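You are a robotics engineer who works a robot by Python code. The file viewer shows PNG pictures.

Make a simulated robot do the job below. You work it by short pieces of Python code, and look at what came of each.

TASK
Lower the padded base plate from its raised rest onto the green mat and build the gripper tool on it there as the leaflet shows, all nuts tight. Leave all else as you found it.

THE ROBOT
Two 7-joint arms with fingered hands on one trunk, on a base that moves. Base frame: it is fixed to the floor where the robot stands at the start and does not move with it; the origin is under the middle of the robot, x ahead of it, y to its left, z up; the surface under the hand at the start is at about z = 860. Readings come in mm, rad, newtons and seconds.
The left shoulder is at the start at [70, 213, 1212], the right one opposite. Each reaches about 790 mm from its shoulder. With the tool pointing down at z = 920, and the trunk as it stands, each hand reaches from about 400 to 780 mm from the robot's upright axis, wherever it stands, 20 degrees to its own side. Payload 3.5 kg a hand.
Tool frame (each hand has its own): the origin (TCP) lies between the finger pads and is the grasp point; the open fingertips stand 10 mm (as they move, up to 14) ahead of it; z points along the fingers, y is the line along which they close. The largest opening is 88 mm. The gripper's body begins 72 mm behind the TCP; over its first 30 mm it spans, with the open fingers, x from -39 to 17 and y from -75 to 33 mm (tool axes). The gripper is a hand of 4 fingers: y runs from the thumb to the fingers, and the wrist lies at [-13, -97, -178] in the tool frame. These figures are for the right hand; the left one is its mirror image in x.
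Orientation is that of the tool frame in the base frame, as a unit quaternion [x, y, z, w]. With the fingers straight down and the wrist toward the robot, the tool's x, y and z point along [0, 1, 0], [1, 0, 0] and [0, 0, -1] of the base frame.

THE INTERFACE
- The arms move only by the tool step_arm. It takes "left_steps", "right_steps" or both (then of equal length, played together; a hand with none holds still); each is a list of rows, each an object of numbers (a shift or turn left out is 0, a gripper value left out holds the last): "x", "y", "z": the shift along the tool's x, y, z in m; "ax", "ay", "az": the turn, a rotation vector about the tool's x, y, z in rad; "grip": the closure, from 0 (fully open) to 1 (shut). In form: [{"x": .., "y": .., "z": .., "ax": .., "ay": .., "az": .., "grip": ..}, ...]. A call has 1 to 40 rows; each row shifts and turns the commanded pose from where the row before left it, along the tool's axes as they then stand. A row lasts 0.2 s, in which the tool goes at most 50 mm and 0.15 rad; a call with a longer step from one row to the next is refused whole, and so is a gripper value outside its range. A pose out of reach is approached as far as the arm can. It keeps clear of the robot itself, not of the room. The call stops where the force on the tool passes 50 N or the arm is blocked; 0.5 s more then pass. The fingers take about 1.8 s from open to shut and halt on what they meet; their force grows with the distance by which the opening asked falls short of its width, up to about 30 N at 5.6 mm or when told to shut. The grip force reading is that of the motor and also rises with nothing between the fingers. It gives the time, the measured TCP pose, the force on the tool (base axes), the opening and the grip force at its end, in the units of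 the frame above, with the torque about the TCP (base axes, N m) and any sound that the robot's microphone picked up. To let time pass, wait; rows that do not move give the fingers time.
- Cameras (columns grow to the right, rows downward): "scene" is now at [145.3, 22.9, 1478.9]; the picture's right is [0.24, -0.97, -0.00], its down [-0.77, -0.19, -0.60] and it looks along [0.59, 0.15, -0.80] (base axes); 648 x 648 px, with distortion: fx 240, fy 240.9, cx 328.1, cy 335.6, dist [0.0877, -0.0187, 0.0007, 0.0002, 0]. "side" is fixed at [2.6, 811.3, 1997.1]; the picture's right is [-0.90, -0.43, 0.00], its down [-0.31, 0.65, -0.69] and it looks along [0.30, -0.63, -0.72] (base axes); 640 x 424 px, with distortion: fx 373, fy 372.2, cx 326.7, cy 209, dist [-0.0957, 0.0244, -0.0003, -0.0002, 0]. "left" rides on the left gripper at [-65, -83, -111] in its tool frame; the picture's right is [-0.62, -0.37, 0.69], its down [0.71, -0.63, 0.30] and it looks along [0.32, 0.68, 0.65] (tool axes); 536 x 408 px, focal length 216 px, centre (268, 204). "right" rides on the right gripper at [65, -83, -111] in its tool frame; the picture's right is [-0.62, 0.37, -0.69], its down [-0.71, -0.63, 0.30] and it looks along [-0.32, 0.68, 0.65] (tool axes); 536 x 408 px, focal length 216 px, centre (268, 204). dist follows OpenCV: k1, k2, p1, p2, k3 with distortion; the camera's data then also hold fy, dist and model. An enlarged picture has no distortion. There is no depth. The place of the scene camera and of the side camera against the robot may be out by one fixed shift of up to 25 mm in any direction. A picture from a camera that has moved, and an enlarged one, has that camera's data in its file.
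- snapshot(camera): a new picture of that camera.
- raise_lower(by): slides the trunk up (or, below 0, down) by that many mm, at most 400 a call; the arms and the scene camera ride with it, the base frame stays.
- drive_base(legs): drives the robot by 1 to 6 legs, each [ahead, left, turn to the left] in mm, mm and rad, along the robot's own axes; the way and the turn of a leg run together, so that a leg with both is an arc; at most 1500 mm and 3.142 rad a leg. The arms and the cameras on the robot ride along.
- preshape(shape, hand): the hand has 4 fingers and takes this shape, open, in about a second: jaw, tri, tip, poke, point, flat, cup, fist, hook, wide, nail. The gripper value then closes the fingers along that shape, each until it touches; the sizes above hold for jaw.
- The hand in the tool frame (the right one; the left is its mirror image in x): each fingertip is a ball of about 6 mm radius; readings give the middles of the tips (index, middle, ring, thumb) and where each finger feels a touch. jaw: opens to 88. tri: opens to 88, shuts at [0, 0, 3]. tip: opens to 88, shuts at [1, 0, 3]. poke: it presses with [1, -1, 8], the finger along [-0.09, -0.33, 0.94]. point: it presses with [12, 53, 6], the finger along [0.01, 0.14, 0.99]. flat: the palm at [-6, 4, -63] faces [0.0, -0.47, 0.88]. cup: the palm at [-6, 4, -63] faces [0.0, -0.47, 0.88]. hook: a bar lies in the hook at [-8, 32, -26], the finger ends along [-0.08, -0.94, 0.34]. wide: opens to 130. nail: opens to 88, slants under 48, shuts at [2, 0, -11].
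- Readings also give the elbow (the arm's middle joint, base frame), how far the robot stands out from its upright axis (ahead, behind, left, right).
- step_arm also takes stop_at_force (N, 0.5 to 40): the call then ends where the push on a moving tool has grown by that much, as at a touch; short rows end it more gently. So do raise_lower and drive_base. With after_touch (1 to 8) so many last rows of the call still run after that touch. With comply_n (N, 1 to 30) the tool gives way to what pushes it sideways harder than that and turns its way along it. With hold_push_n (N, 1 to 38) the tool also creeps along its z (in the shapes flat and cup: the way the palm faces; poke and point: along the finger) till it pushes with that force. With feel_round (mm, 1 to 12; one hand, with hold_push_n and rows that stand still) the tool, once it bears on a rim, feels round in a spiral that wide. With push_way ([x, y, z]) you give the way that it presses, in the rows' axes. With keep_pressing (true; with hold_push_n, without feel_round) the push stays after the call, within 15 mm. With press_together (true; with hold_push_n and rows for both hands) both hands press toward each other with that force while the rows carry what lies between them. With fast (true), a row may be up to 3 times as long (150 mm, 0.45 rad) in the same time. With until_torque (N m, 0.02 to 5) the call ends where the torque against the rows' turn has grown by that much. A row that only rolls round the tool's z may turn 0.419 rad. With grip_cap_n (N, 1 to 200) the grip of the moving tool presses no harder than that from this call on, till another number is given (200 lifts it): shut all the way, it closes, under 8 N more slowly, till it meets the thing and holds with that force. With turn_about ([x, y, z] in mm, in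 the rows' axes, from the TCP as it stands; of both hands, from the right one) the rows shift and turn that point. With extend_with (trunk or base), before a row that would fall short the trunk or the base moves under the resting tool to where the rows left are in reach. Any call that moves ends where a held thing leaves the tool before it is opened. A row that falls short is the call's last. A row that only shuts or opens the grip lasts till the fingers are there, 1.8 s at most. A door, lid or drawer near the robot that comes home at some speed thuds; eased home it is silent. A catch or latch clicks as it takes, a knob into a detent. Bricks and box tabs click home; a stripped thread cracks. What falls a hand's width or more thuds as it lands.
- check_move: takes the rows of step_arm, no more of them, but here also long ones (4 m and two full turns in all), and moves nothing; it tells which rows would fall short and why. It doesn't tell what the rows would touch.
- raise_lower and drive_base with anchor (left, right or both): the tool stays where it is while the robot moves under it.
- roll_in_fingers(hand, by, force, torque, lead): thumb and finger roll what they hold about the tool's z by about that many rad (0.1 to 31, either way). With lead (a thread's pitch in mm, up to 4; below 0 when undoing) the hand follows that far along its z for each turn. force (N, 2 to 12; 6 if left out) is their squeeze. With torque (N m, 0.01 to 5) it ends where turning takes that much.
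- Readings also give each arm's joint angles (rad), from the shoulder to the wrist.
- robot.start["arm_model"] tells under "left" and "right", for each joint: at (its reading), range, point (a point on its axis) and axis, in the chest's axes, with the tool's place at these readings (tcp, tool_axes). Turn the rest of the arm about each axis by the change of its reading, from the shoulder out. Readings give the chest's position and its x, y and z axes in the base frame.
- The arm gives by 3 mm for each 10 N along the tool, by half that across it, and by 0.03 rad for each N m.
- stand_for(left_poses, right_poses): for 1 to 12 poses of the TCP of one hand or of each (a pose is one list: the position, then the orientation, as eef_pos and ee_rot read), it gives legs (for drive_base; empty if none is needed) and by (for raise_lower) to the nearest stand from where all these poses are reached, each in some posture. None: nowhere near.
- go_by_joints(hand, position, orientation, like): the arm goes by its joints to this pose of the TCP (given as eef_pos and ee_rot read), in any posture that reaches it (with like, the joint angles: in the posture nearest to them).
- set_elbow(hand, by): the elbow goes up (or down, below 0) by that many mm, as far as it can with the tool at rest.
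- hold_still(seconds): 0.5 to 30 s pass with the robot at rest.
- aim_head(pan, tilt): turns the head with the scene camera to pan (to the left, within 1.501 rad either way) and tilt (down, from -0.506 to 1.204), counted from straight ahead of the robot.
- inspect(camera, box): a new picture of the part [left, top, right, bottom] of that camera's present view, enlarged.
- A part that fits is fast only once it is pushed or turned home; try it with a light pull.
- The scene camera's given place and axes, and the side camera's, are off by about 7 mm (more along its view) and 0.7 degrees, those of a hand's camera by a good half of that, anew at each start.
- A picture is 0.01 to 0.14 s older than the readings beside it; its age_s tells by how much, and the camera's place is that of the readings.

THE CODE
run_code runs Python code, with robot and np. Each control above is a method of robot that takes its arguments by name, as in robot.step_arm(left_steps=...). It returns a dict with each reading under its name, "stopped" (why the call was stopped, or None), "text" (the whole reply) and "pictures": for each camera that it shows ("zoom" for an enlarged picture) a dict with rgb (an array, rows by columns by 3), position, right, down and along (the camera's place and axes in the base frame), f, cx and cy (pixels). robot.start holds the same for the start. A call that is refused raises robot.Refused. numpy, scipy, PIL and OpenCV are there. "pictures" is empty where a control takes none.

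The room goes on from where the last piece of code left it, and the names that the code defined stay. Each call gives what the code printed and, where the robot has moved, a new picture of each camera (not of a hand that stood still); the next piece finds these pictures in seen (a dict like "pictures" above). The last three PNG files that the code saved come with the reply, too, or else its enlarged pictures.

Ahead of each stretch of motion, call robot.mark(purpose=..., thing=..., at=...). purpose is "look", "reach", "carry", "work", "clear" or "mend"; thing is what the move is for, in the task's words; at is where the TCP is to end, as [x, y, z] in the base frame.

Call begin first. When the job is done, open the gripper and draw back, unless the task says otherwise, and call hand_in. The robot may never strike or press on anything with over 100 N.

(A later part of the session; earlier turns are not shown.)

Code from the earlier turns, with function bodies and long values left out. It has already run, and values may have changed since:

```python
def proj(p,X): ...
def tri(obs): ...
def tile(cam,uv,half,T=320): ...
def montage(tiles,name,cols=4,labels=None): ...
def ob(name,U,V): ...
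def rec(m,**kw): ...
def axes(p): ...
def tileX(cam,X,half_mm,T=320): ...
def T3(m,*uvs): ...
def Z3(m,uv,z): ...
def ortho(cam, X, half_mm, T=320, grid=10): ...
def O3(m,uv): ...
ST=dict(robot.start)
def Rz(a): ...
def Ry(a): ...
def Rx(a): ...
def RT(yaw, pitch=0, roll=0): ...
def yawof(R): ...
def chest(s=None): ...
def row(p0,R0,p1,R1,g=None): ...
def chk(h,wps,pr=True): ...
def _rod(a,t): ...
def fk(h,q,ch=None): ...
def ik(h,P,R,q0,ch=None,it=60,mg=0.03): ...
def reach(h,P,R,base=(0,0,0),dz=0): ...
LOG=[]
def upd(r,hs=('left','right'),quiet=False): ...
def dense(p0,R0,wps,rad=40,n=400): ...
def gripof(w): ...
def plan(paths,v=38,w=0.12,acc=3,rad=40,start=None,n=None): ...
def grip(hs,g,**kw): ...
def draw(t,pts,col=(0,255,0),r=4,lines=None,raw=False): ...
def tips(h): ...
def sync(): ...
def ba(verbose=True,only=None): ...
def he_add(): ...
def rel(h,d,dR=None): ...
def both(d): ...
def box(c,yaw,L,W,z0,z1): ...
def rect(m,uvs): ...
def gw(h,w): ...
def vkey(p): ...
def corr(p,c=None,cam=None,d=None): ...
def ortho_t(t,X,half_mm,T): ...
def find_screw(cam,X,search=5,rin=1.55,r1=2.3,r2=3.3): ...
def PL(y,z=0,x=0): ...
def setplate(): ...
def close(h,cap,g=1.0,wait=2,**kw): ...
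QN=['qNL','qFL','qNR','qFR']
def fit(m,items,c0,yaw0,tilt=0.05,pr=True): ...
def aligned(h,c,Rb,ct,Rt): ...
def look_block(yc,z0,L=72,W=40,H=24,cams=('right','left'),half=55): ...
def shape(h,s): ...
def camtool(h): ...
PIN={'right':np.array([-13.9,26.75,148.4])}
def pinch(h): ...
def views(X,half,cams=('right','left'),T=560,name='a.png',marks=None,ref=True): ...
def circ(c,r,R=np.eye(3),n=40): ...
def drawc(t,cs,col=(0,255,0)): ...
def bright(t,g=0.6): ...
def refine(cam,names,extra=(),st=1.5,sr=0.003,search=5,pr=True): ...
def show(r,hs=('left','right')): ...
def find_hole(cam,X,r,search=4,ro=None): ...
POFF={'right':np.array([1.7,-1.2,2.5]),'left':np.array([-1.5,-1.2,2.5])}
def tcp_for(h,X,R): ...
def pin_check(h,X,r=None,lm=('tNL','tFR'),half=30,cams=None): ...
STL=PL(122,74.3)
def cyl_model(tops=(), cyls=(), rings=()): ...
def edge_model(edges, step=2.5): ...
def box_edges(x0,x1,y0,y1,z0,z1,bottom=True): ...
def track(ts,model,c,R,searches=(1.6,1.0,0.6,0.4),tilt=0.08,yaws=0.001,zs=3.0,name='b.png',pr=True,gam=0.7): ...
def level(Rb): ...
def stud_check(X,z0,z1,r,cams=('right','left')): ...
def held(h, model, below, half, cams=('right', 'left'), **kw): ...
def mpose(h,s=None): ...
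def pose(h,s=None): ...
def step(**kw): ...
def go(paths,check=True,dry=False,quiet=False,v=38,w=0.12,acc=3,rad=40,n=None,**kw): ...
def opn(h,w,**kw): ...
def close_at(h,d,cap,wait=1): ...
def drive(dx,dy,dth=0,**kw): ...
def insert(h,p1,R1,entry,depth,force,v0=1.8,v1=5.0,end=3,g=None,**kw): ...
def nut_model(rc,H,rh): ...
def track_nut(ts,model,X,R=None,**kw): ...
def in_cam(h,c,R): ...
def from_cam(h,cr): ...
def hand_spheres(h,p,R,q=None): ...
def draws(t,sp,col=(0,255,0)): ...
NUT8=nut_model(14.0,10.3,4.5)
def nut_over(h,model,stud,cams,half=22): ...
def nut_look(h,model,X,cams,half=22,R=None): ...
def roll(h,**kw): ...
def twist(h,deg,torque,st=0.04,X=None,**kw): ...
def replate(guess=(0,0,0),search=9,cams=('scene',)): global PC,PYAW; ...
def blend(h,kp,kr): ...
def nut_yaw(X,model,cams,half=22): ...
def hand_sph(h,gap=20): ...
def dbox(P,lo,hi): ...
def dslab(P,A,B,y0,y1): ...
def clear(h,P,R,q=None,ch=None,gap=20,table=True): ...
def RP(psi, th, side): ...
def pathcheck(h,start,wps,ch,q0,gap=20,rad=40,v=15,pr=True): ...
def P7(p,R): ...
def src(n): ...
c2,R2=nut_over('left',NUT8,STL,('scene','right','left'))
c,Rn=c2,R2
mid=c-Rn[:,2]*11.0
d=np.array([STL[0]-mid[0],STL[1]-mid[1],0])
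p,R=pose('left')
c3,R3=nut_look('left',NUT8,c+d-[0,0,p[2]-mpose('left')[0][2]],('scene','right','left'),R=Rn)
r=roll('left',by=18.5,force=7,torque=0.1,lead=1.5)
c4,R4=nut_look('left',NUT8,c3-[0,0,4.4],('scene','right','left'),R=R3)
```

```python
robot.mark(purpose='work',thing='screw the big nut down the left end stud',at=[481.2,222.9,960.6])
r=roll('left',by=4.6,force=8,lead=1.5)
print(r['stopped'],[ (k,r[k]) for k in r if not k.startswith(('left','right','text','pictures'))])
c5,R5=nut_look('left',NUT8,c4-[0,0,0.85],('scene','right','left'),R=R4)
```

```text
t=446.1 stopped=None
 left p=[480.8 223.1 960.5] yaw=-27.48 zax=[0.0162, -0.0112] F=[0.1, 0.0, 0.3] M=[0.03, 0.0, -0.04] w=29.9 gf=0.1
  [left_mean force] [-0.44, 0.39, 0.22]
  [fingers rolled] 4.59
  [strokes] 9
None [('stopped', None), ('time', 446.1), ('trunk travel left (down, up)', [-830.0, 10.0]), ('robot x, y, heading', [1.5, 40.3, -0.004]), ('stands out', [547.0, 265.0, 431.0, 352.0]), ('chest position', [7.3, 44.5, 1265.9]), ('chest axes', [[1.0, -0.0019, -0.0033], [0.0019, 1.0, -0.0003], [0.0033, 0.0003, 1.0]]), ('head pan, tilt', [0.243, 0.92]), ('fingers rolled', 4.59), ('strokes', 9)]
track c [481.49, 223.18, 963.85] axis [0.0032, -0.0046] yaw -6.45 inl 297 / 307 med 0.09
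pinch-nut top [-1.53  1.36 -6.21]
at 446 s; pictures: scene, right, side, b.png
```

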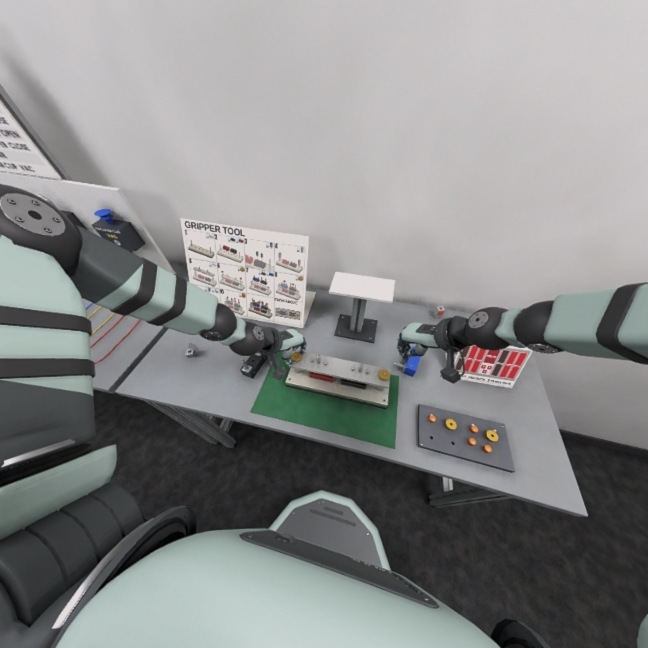

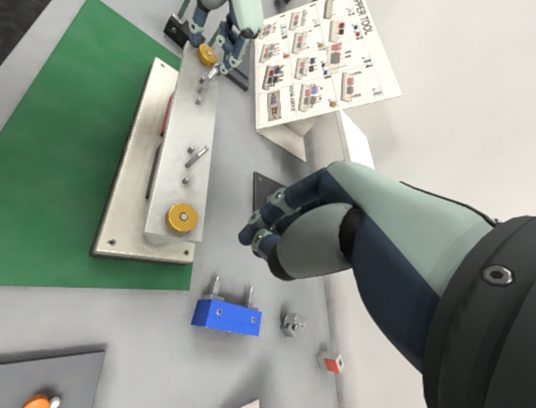

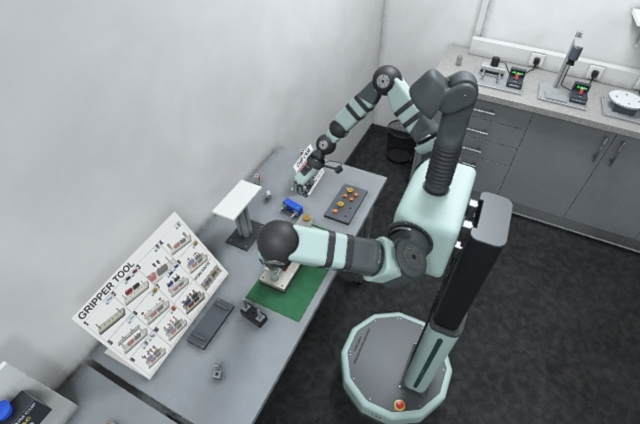

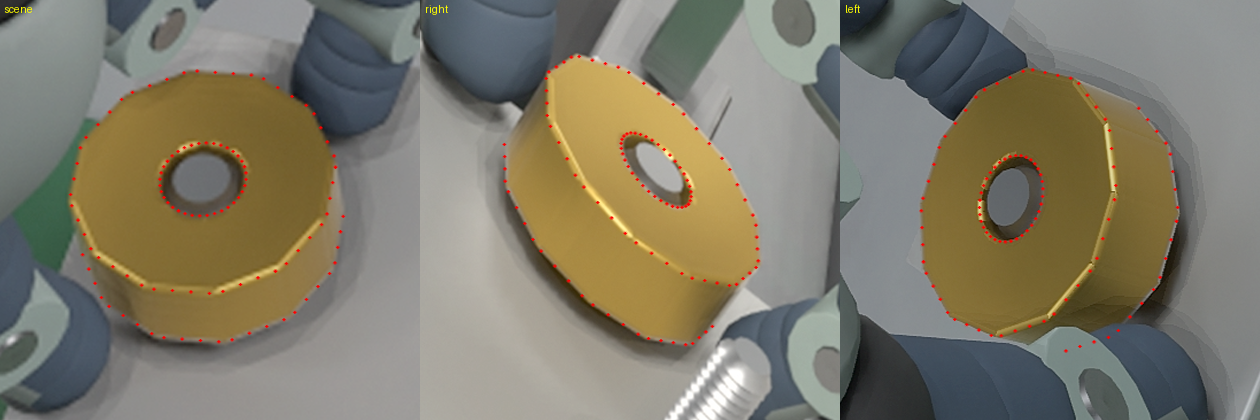

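```python
print(LOG[-1])
for t in LOG[-4:-1]:
    print([l for l in t.split('\n') if l.startswith(('time','right_grip','right_touch','right_fingertips','right_ft'))])
sync()
X=np.array([590,-125,880.])
# locate
u=robot.inspect(camera='scene',box=[370,320,470,420])
u2=robot.inspect(camera='right',box=[160,240,360,400])
u3=robot.inspect(camera='side',box=[250,170,340,240])
```

```text
time: 446.1
left_eef_pos: [480.8, 223.1, 960.5]
left_ee_rot: [0.855, 0.519, 0.004, 0.009]
left_ft_force: [0.1, 0.0, 0.3]
left_mean force: [-0.44, 0.39, 0.22]
left_moment: [0.03, 0.0, -0.04]
left_grip_width: 29.9
left_gripper_force: 0.1
left_shape: tip
left_fingertips: [[-0.9, 21.3, 3.2], [6.9, -3.0, -43.1], [21.5, -5.7, -50.5], [-0.2, -22.0, 3.6]]
left_joint angles: [2.178, 0.539, 0.253, 2.08, -0.002, 0.367, -0.911]
left_elbow: [298.8, 401.2, 1389.2]
right_eef_pos: [501.3, -58.6, 1041.1]
right_ee_rot: [0.271, 0.963, 0.001, 0.0]
right_ft_force: [0.0, 0.7, 0.0]
right_mean force: [0.24, -0.05, -2.48]
right_moment: [-0.01, 0.03, -0.03]
right_grip_width: 8.3
right_gripper_force: 18.2
right_shape: jaw
right_fingertips: [[5.7, 5.5, 1.7], [-9.2, 1.8, -0.2], [-23.2, 10.9, -1.2], [1.7, 2.8, -4.3]]
right_joint angles: [2.342, 0.283, 0.243, 1.908, -0.204, -0.15, -1.049]
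right_elbow: [296.1, -245.6, 1447.1]
trunk travel left (down, up): [-830.0, 10.0]
robot x, y, heading: [1.5, 40.3, -0.004]
stands out: [547.0, 265.0, 431.0, 352.0]
chest position: [7.3, 44.5, 1265.9]
chest axes: [[1.0, -0.0019, -0.0033], [0.0019, 1.0, -0.0003], [0.0033, 0.0003, 1.0]]
head pan, tilt: [0.243, 0.92]
fingers rolled: 4.59
strokes: 9
['time: 364.7', 'right_ft_force: [0.3, 0.3, -2.3]', 'right_grip_width: 28.0', 'right_gripper_force: 18.0', 'right_fingertips: [[4.7, 20.0, 2.8], [-8.7, 19.7, 4.2], [-23.0, 19.4, 0.9], [0.6, -24.7, 2.3]]', 'right_touch: [[4.9, 17.9, 2.7], [-8.8, 16.3, 4.0], [-23.8, 16.2, 0.1], [-1.8, -22.0, 2.6]]']
['time: 367.8', 'right_ft_force: [-0.3, -0.1, -2.2]', 'right_grip_width: 28.0', 'right_gripper_force: 17.7', 'right_fingertips: [[4.7, 20.0, 2.8], [-8.7, 19.7, 4.2], [-23.0, 19.4, 0.9], [0.6, -24.7, 2.3]]', 'right_touch: [[5.2, 17.0, 3.5], [-8.8, 16.1, 3.9], [-22.5, 15.4, 0.2], [-0.5, -22.3, 2.7]]']
['time: 425.1', 'right_ft_force: [-0.3, 0.3, -2.4]', 'right_grip_width: 28.6', 'right_gripper_force: 18.2', 'right_fingertips: [[5.1, 19.0, 2.6], [-9.5, 19.8, 3.6], [-23.2, 19.0, -0.4], [-1.5, -26.2, 2.9]]', 'right_touch: [[4.6, 16.5, 2.6], [-8.6, 15.3, 2.9], [-23.3, 15.5, 0.3], [-0.8, -23.5, 2.6]]']
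at 446 s; pictures: 1546_zoom.png, 1547_zoom.png, 1548_zoom.png
```

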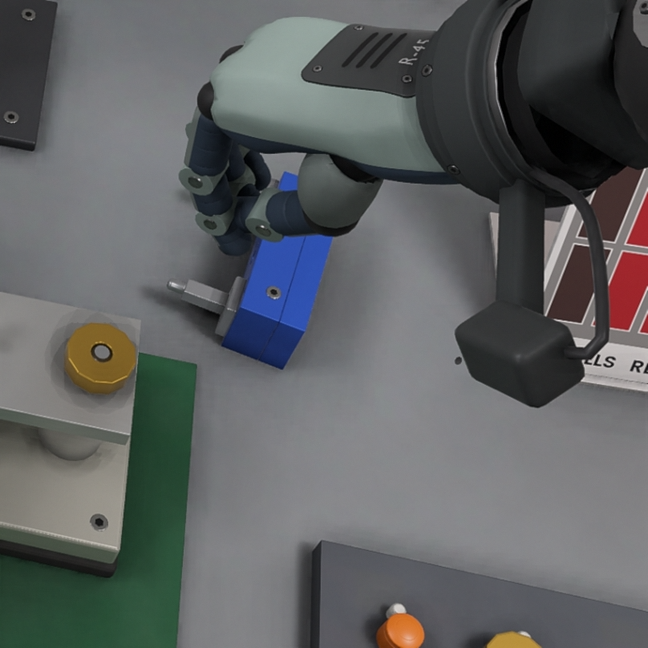

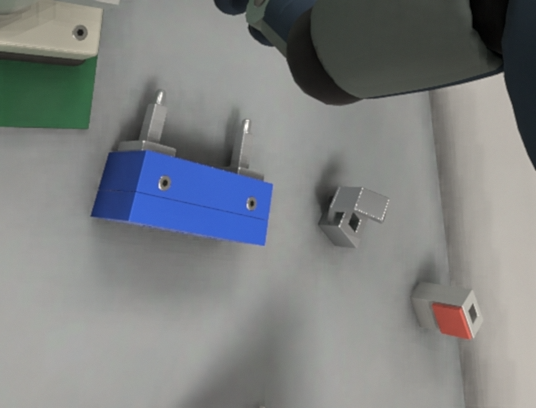

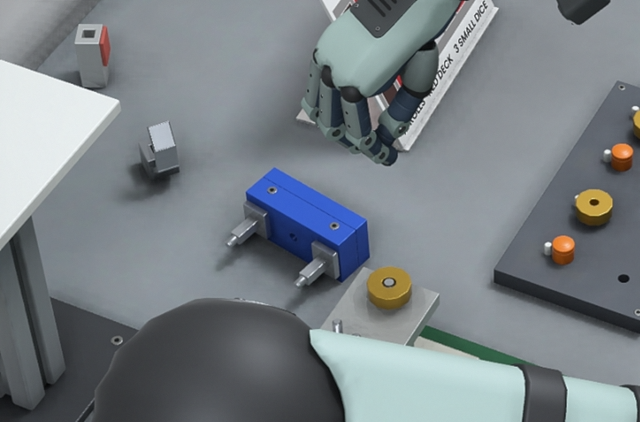

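```python
MISHAP=['blue body slipped from right hand (held ~90 s), fell ~15 cm onto table, on its side, t~445']
N8=np.array([481.5,223.15,963.85])
robot.mark(purpose='reach',thing='left big nut, to tighten it',at=[482.5,222.5,963.3])
Rt=RT(-20)
off=np.array([-0.8,-1.5,0])
pt=np.array([N8[0],N8[1],963.3])-Rt@off
p,R=pose('left')
go({'left':[(p+[0,0,6],R,gw('left',44),4),(pt+[0,0,22],Rt,gw('left',60),0)]},v=10)
shape('left','tri')
go({'left':[(pt+[0,0,8],Rt,gw('left',50),4),(pt,Rt,gw('left',42),0)]},v=8)
print(ST['left_fingertips'])
c6,R6=nut_look('left',NUT8,N8,('scene','right','left'),R=R5)
print(tips('left'))
```

```text
t=447.0 stopped=stopped in row 1 (right hand): the held thing left the tool; the commanded pose is now the measured one
 left p=[480.9 223.1 960.7] yaw=-27.58 zax=[0.0172, -0.013] F=[0.9, -0.2, 0.0] M=[-0.01, 0.0, 0.03] w=31.8 gf=0.0
t=447.9 stopped=None
 left p=[480.6 223.4 960.7] yaw=-27.58 zax=[0.0172, -0.013] F=[-0.4, 0.1, 0.4] M=[-0.03, 0.02, -0.02] w=78.0 gf=0.1
[[-6.5, 46.6, 4.1], [9.8, 45.3, 4.1], [21.4, -6.5, -47.0], [-0.6, -49.1, 0.6]]
t=450.2 stopped=None
 left p=[485.6 223.5 963.4] yaw=-20.04 zax=[0.0023, -0.0033] F=[-0.5, -0.7, -0.1] M=[0.04, -0.02, 0.0] w=45.5 gf=4.2
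[[-7.2, 28.7, 2.5], [7.7, 28.8, 3.7], [21.4, -6.5, -47.0], [0.1, -29.2, 3.5]]
track c [481.55, 223.26, 963.86] axis [0.0093, -0.0006] yaw -6.35 inl 291 / 314 med 0.10
pinch-nut top [ 0.75  0.93 -3.78]
[[ 508.9   206.85  960.88]
 [ 514.09  220.82  959.67]
 [ 485.58  245.82 1010.33]
 [ 456.99  233.53  959.82]]
at 471 s; pictures: scene, right, left, side, b.png
```

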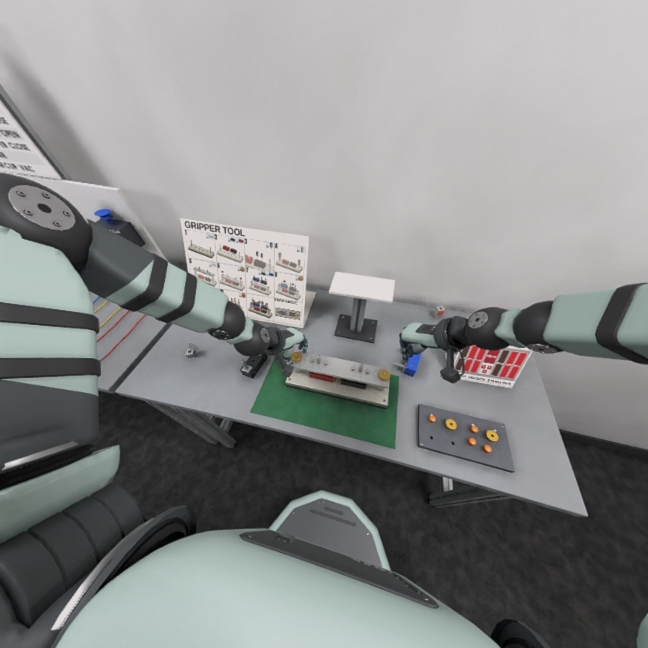

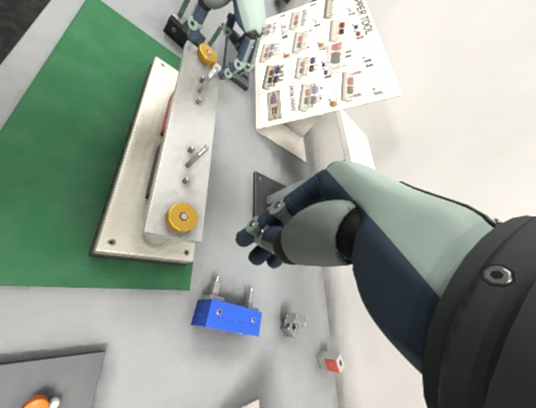

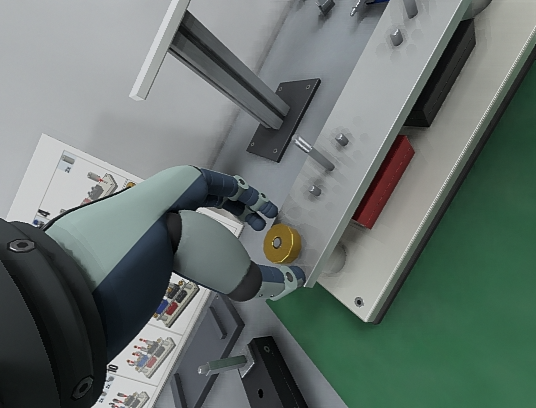

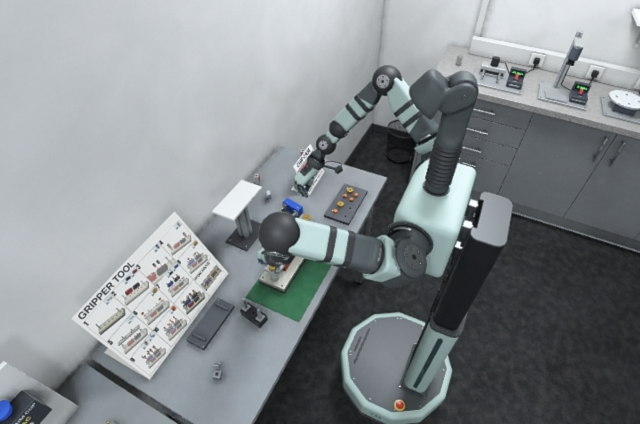

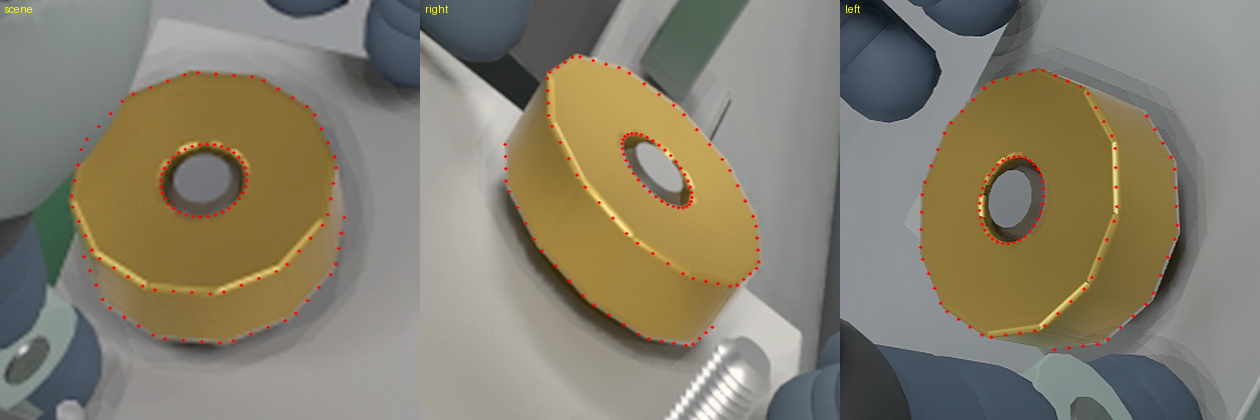

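```python
_go=go
def go(paths,may_stop=False,**kw):
    r=_go(paths,**kw)
    if isinstance(r,dict) and r['stopped'] and not may_stop and 'stop_at_force' not in kw: raise RuntimeError('stopped: '+r['stopped'])
    return r
blend('left',1,0.5); blend('right',1,1)
robot.mark(purpose='work',thing='tighten the left big nut',at=[483.3,223.4,963.3])
p,R=pose('left')
rw=row(p,R,p+np.array([-2.1,0,0]),R)
r=upd(step(left_steps=[rw,{'grip':1.0},{'x':0}],right_steps=[{'grip':gw('right',60)},{'x':0},{'x':0}],grip_cap_n=14))
print(ST['left_fingertips'],ST['left_touch'])
c7,R7_=nut_look('left',NUT8,N8,('scene','right','left'),R=R6)
```

```text
t=473.6 stopped=None
 left p=[482.1 223.5 963.1] yaw=-20.04 zax=[0.0023, -0.0033] F=[0.9, 0.0, 0.0] M=[-0.03, 0.0, 0.02] w=21.9 gf=9.7
 right p=[ 500.9  -57.8 1038.6] yaw=58.57 zax=[0.0005, 0.0019] F=[-0.4, 0.5, 0.1] M=[-0.03, 0.04, -0.03] w=57.4 gf=0.0
  [left_mean force] [0.9, -0.36, 0.17]
  [left_touch] [[-6.5, 11.6, 3.2], [6.1, 10.1, 3.6], None, [-0.6, -15.1, 2.4]]
  [right_mean force] [0.23, 0.38, 0.08]
[[-8.5, 14.9, 2.7], [7.7, 14.2, 2.9], [21.4, -6.5, -47.0], [0.1, -17.9, 1.8]] [[-6.5, 11.6, 3.2], [6.1, 10.1, 3.6], None, [-0.6, -15.1, 2.4]]
track c [481.55, 223.14, 963.86] axis [0.0063, -0.0008] yaw -7.34 inl 251 / 276 med 0.12
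pinch-nut top [-1.12  0.92 -3.26]
at 474 s; pictures: scene, right, left, side, b.png
```

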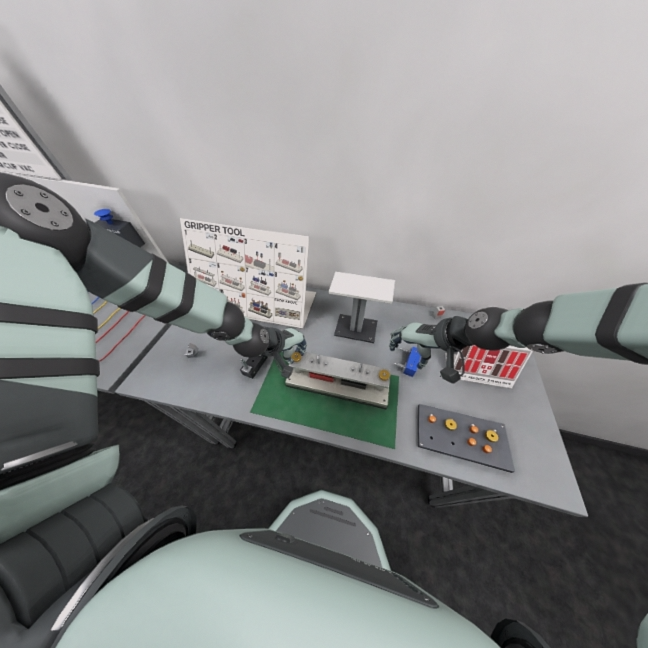

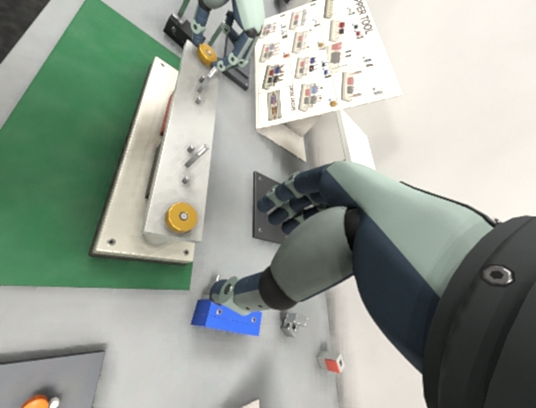

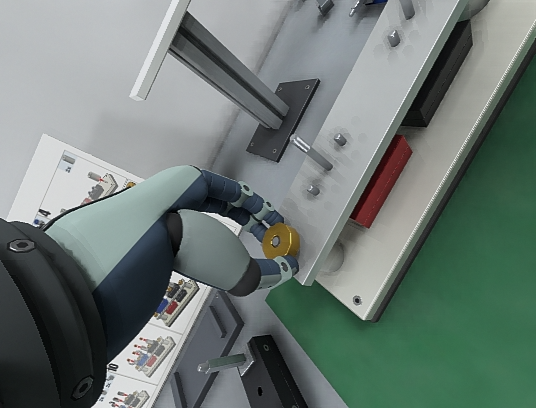

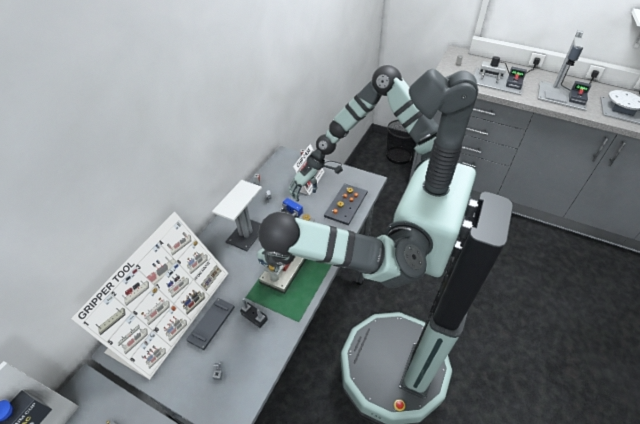

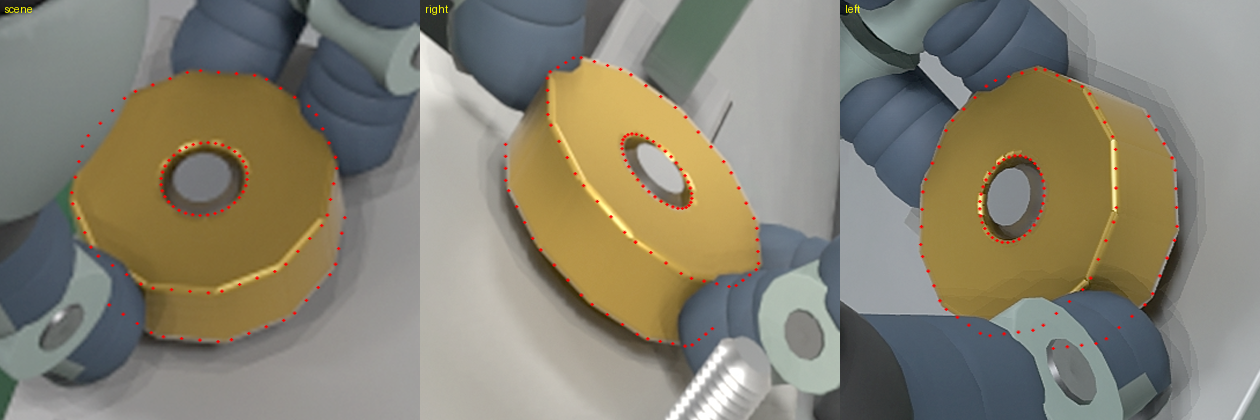

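```python
p,R=pose('left')
X=p+R@np.array([-0.5,-2.5,0])
def tighten(h,X,deg,torque,cap,F=5,st=0.04):
    p,R=pose(h); n=int(np.ceil(np.radians(abs(deg))/st)); rows=[{'grip':1.0},{'x':0},{'x':0}];pp,RR=p,R
    for k in range(1,n+1):
        D=Rz(-deg*k/n); q,Q_=X+D@(p-X),D@R; rows.append(row(pp,RR,q,Q_)); pp,RR=q,Q_
    y0=yawof(mpose(h)[1]); r=step(**{h+'_steps':rows},until_torque=torque,grip_cap_n=cap,stop_at_force=F); upd(r,(h,))
    if r['stopped']: blend(h,1,1)
    print('turned',round(y0-yawof(mpose(h)[1]),1),ST[h+'_fingertips']); return r
r=tighten('left',X,28,0.24,20)
c8,R8=nut_look('left',NUT8,N8,('scene','right','left'),R=R7_)
```

```text
t=476.9 stopped=stopped in row 12 (left hand): the force on the tool changed by as much as was asked; the commanded pose now lies on the row's line, as far along as the tool got
 left p=[483.9 226.  963.2] yaw=-37.54 zax=[0.0054, -0.0018] F=[2.7, 2.3, 0.2] M=[-0.03, -0.01, 0.15] w=16.9 gf=19.8
  [left_touch] [[-6.7, 12.2, 4.3], [5.7, 9.2, 4.9], None, [-2.6, -12.2, 2.6]]
turned 17.5 [[-7.6, 14.5, 4.8], [8.4, 12.4, 2.7], [21.3, -3.5, -54.9], [-1.1, -17.3, 2.2]]
track c [481.49, 223.19, 963.8] axis [0.01, -0.0074] yaw -7.06 inl 246 / 267 med 0.09
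pinch-nut top [ 0.65  3.52 -3.64]
at 477 s; pictures: scene, left, side, b.png
```

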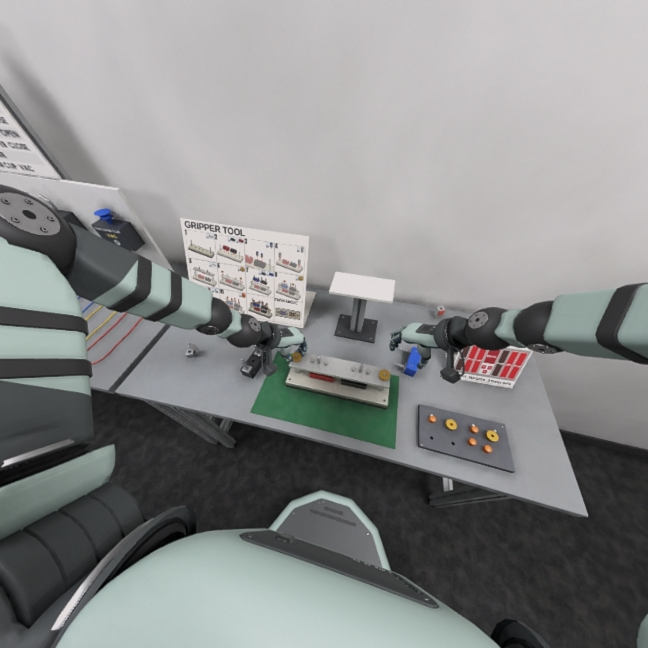

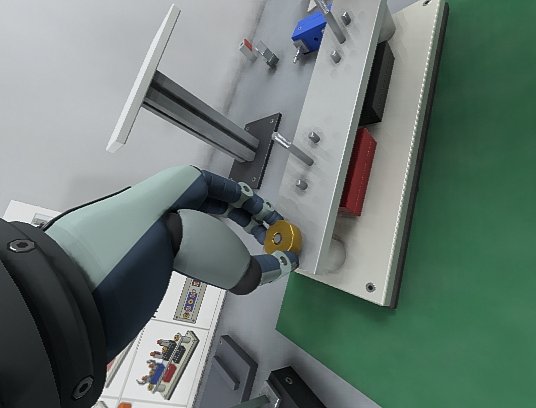

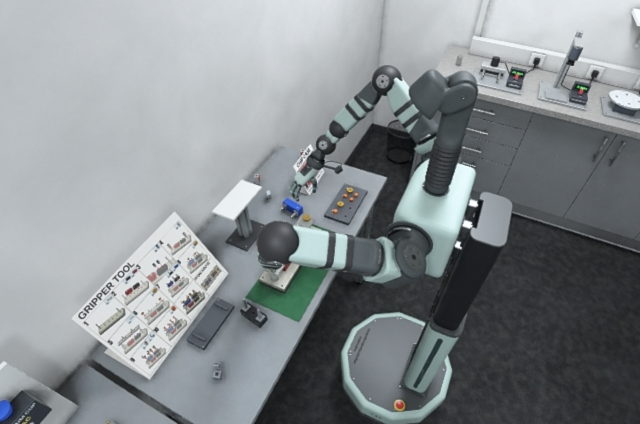

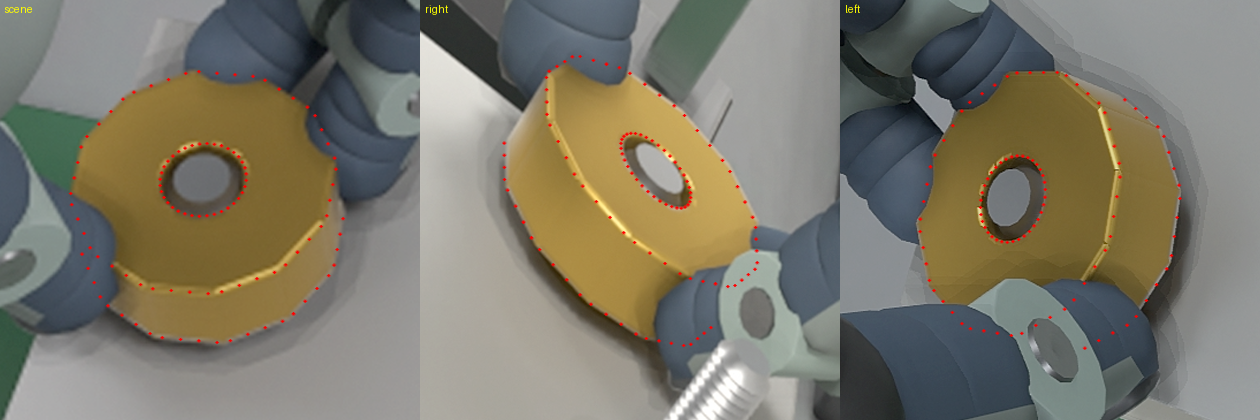

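```python
p,R=pose('left'); X=np.array([483.0,224.6,963]); rows=[];pp,RR=p,R
for k in range(1,6):
    D=Rz(-2.2*k); q,Q_=X+D@(p-X)+np.array([0.25,0.3,0])*k,D@R; rows.append(row(pp,RR,q,Q_)); pp,RR=q,Q_
rows+=[{'x':0}]*2
r=upd(step(left_steps=rows,until_torque=0.12,stop_at_force=3.5),('left',))
print(ST['left_fingertips'])
c9,R9=nut_look('left',NUT8,N8,('scene','right','left'),R=R8)
```

```text
t=478.4 stopped=None
 left p=[485.1 224.6 962.6] yaw=-48.06 zax=[0.0026, -0.0012] F=[3.3, -0.5, -0.8] M=[-0.04, -0.04, 0.2] w=15.9 gf=20.3
  [left_mean force] [3.09, -0.49, 0.39]
  [left_touch] [[-8.1, 12.2, 4.7], [3.9, 9.2, 4.4], None, [-1.1, -13.2, 2.2]]
[[-7.6, 14.5, 4.8], [6.6, 10.9, 2.9], [21.3, -3.5, -54.9], [-1.1, -17.3, 2.2]]
track c [481.43, 223.27, 963.66] axis [0.0024, 0.0009] yaw -15.26 inl 245 / 267 med 0.10
pinch-nut top [ 2.09  3.99 -3.93]
at 478 s; pictures: scene, left, side, b.png
```

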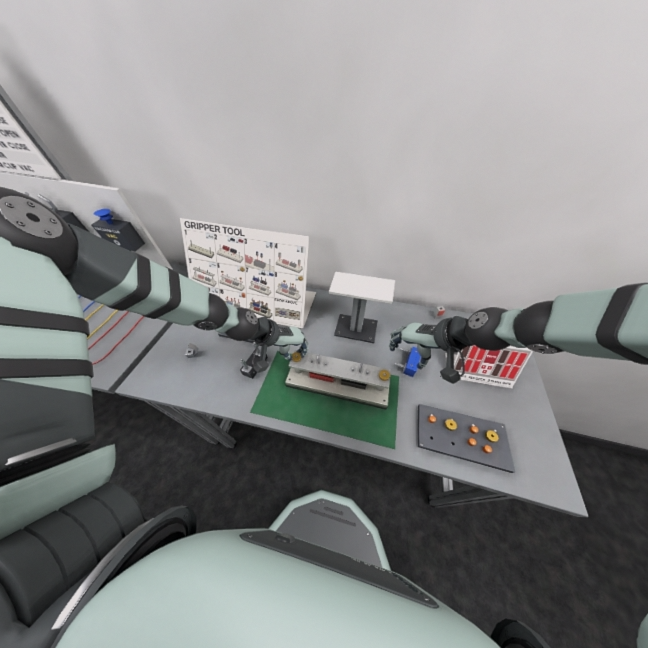

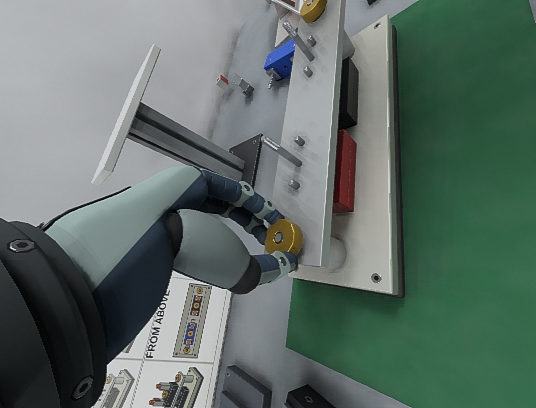

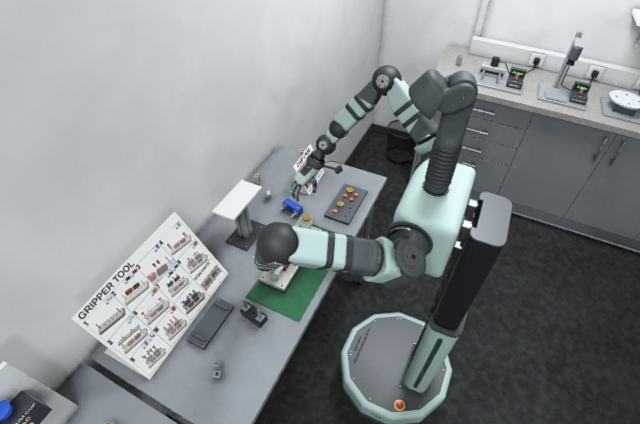

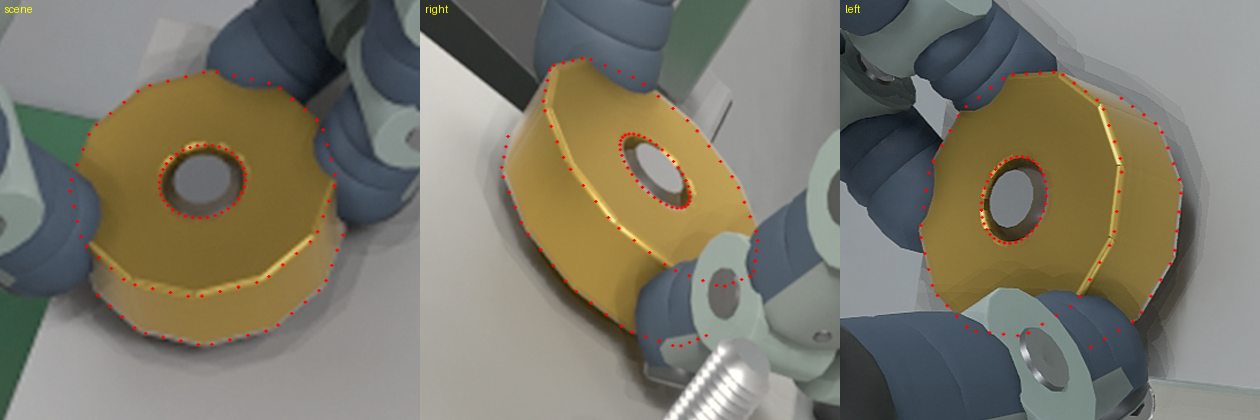

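```python
def tw(h,X,deg,dxy=(0,0),n=None,tq=0.15,F=3.5,**kw):
    p,R=pose(h); n=n or int(np.ceil(deg/2.5)); rows=[];pp,RR=p,R
    for k in range(1,n+1):
        D=Rz(-deg*k/n); q,Q_=X+D@(p-X)+np.array([dxy[0],dxy[1],0])*k/n,D@R; rows.append(row(pp,RR,q,Q_)); pp,RR=q,Q_
    rows+=[{'x':0}]*2
    r=upd(step(**{h+'_steps':rows},until_torque=tq,stop_at_force=F,**kw),(h,))
    if r['stopped']: blend(h,1,1)
    print(ST[h+'_fingertips']); return r
p,R=pose('left'); print(p,mpose('left')[0])
X=p+np.array([-2.0,-0.5,0])
r=tw('left',X,15,(0.8,0))
c10,R10=nut_look('left',NUT8,N8,('scene','right','left'),R=Rz(-8)@R9)
```

```text
[485.4 227.3 963.2] [485.1 224.6 962.6]
t=480.2 stopped=None
 left p=[485.6 225.5 963.1] yaw=-62.82 zax=[0.0015, 0.0024] F=[4.0, -0.6, -0.6] M=[-0.04, -0.07, 0.24] w=15.5 gf=19.3
  [left_mean force] [3.55, -0.54, 0.12]
  [left_touch] [[-8.1, 13.7, 4.2], [4.5, 9.0, 5.9], None, [-0.8, -12.8, 1.6]]
[[-7.8, 15.7, 3.6], [6.6, 10.9, 2.9], [21.3, -3.5, -54.9], [0.8, -16.5, 1.9]]
track c [481.51, 223.24, 963.69] axis [0.0204, -0.0062] yaw -26.12 inl 241 / 271 med 0.10
pinch-nut top [ 3.66  3.94 -3.38]
at 480 s; pictures: scene, left, side, b.png
```

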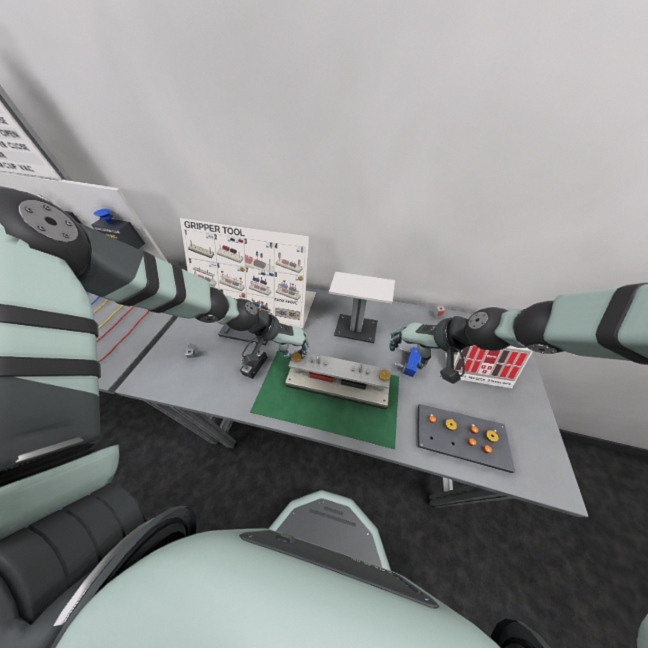

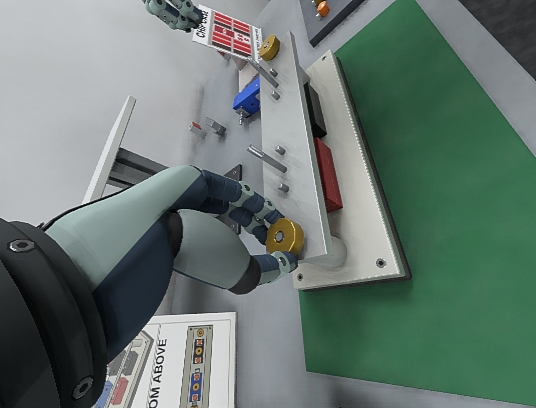

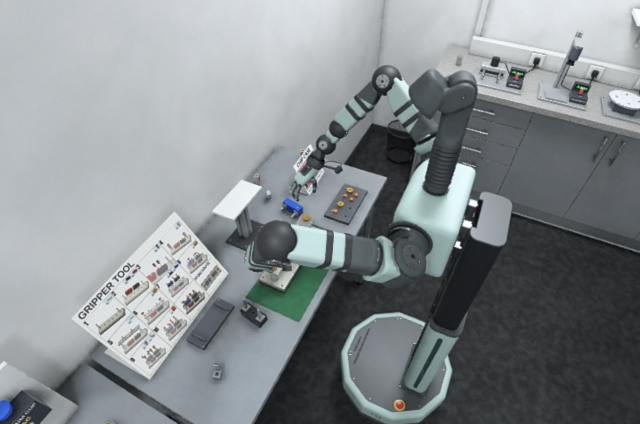

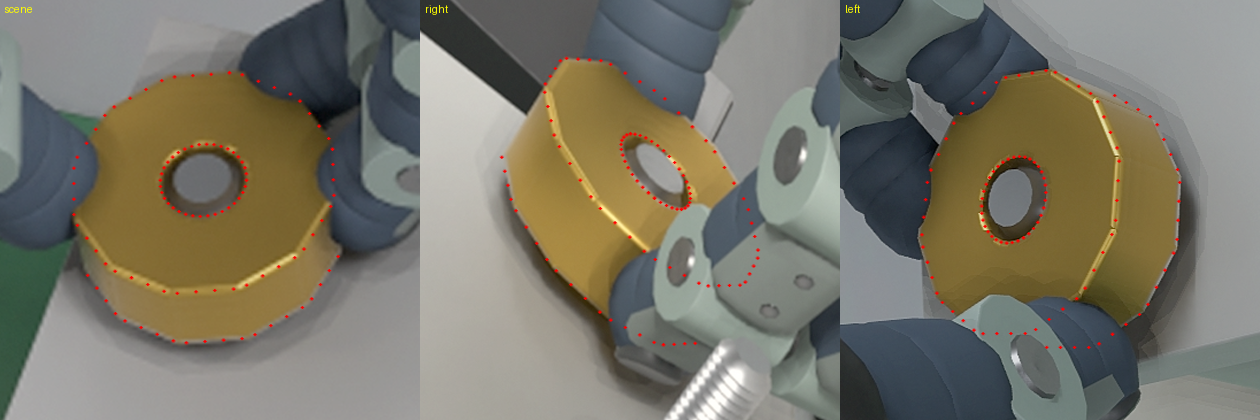

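```python
opn('left',42)
blend('left',1,0.5)
N8=np.array([481.5,223.2,963.7])
def regrip(h,X,z,yaw,off,g):
    Rt=RT(yaw); pt=np.array([X[0],X[1],z])-Rt@np.array([off[0],off[1],0.])
    return go({h:[(pt,Rt,gw(h,g),0)]},w=0.14,v=10,acc=2)
regrip('left',N8,962.6,-25,(0.8,-2.0),40)
print(pose('left')[0],mpose('left')[0])
sync(); refine('left',QN+['fNL','fNR','fFR','fFL','tNL']); print('pinch-nut',pinch('left')-N8)
```

```text
t=483.5 stopped=None
 left p=[484.  222.1 963.5] yaw=-24.65 zax=[-0.0006, -0.0028] F=[-0.9, 0.1, -0.3] M=[-0.01, 0.02, 0.01] w=40.3 gf=0.1
[483.49 221.86 963.05] [484.  222.1 963.5]
refine left [1.0, 0.3, -0.2] [0.01, 0.17, -0.08] n 5 max 0.17
pinch-nut [ 0.25 -0.07 -3.5 ]
at 483 s; pictures: scene, left, side, 1732_zoom.png, 1733_zoom.png, 1734_zoom.png
```

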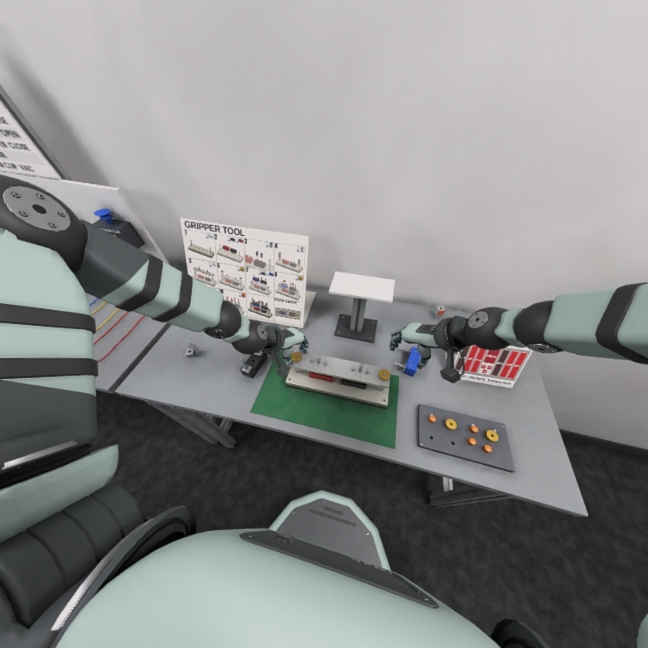

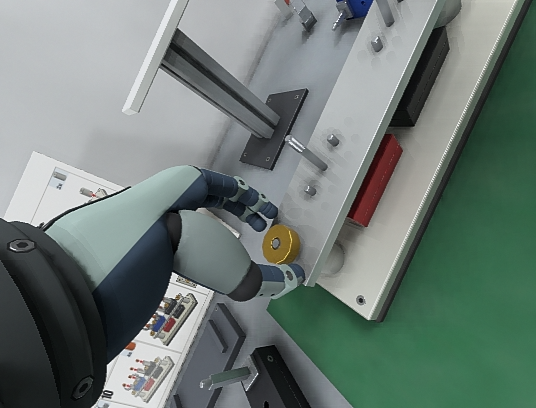

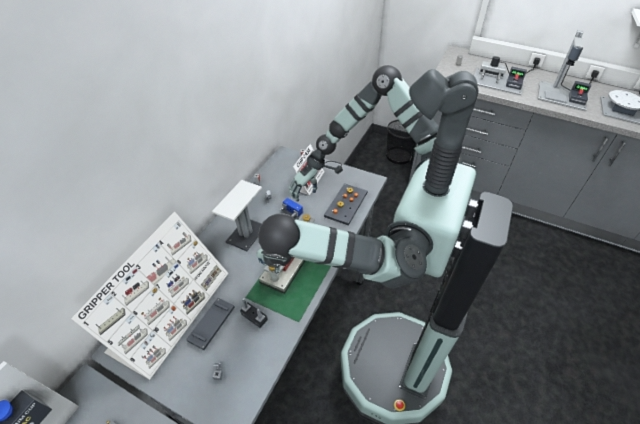

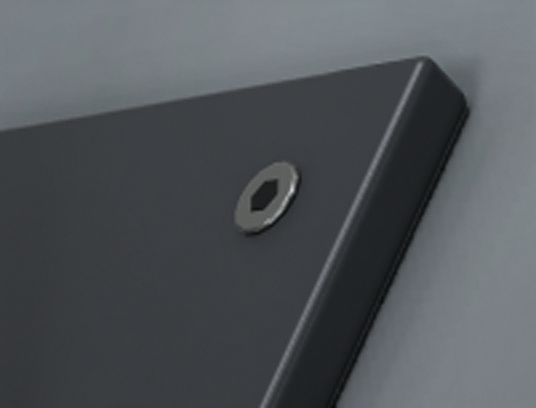

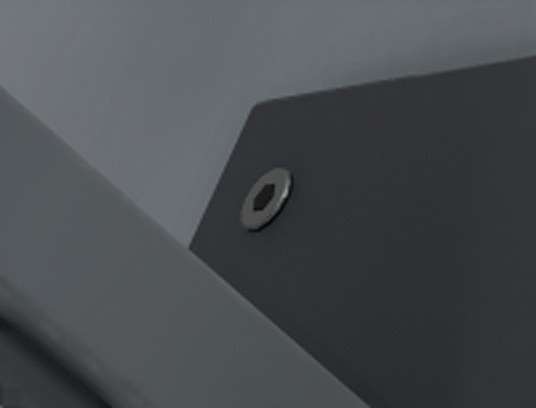

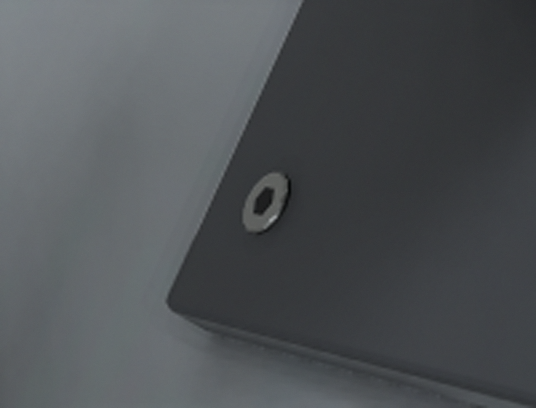

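```python
close_at('left',(-0.3,0,-0.7),22,wait=3)
print(ST['left_fingertips'])
p,R=pose('left'); X=p+R@np.array([0.8,-2,0])
r=tw('left',X,30,tq=0.4,F=5.5)
c11,R11=nut_look('left',NUT8,N8,('scene','right','left'),R=Rz(-12)@R10)
```

```text
t=485.6 stopped=None
 left p=[482.4 221.5 962. ] yaw=-24.91 zax=[0.0022, -0.0034] F=[-1.2, -0.9, -0.3] M=[0.02, 0.01, 0.04] w=16.5 gf=17.0
  [left_mean force] [-0.59, -0.58, -0.03]
  [left_touch] [[-4.7, 10.6, 3.8], [6.7, 11.4, 3.2], None, [0.7, -15.3, 2.0]]
[[-6.9, 13.4, 3.9], [6.3, 13.7, 2.7], [21.5, -6.2, -53.0], [0.6, -18.5, 2.1]]
t=490.6 stopped=None
 left p=[481.  221.1 962.1] yaw=-54.36 zax=[-0.0089, -0.005] F=[-4.0, -1.7, 0.5] M=[-0.02, -0.03, 0.31] w=14.6 gf=22.3
  [left_mean force] [-3.64, -1.25, -0.26]
  [left_touch] [[-6.6, 9.0, 2.4], [5.6, 11.5, 3.4], None, [0.4, -15.4, 2.6]]
[[-8.4, 13.0, 3.0], [6.3, 13.7, 2.7], [21.3, -4.1, -55.2], [-0.9, -17.5, 2.4]]
track c [481.49, 223.23, 963.72] axis [0.0076, -0.0048] yaw -40.74 inl 223 / 244 med 0.11
pinch-nut top [-2.05 -0.46 -4.44]
at 491 s; pictures: scene, left, side, b.png
```

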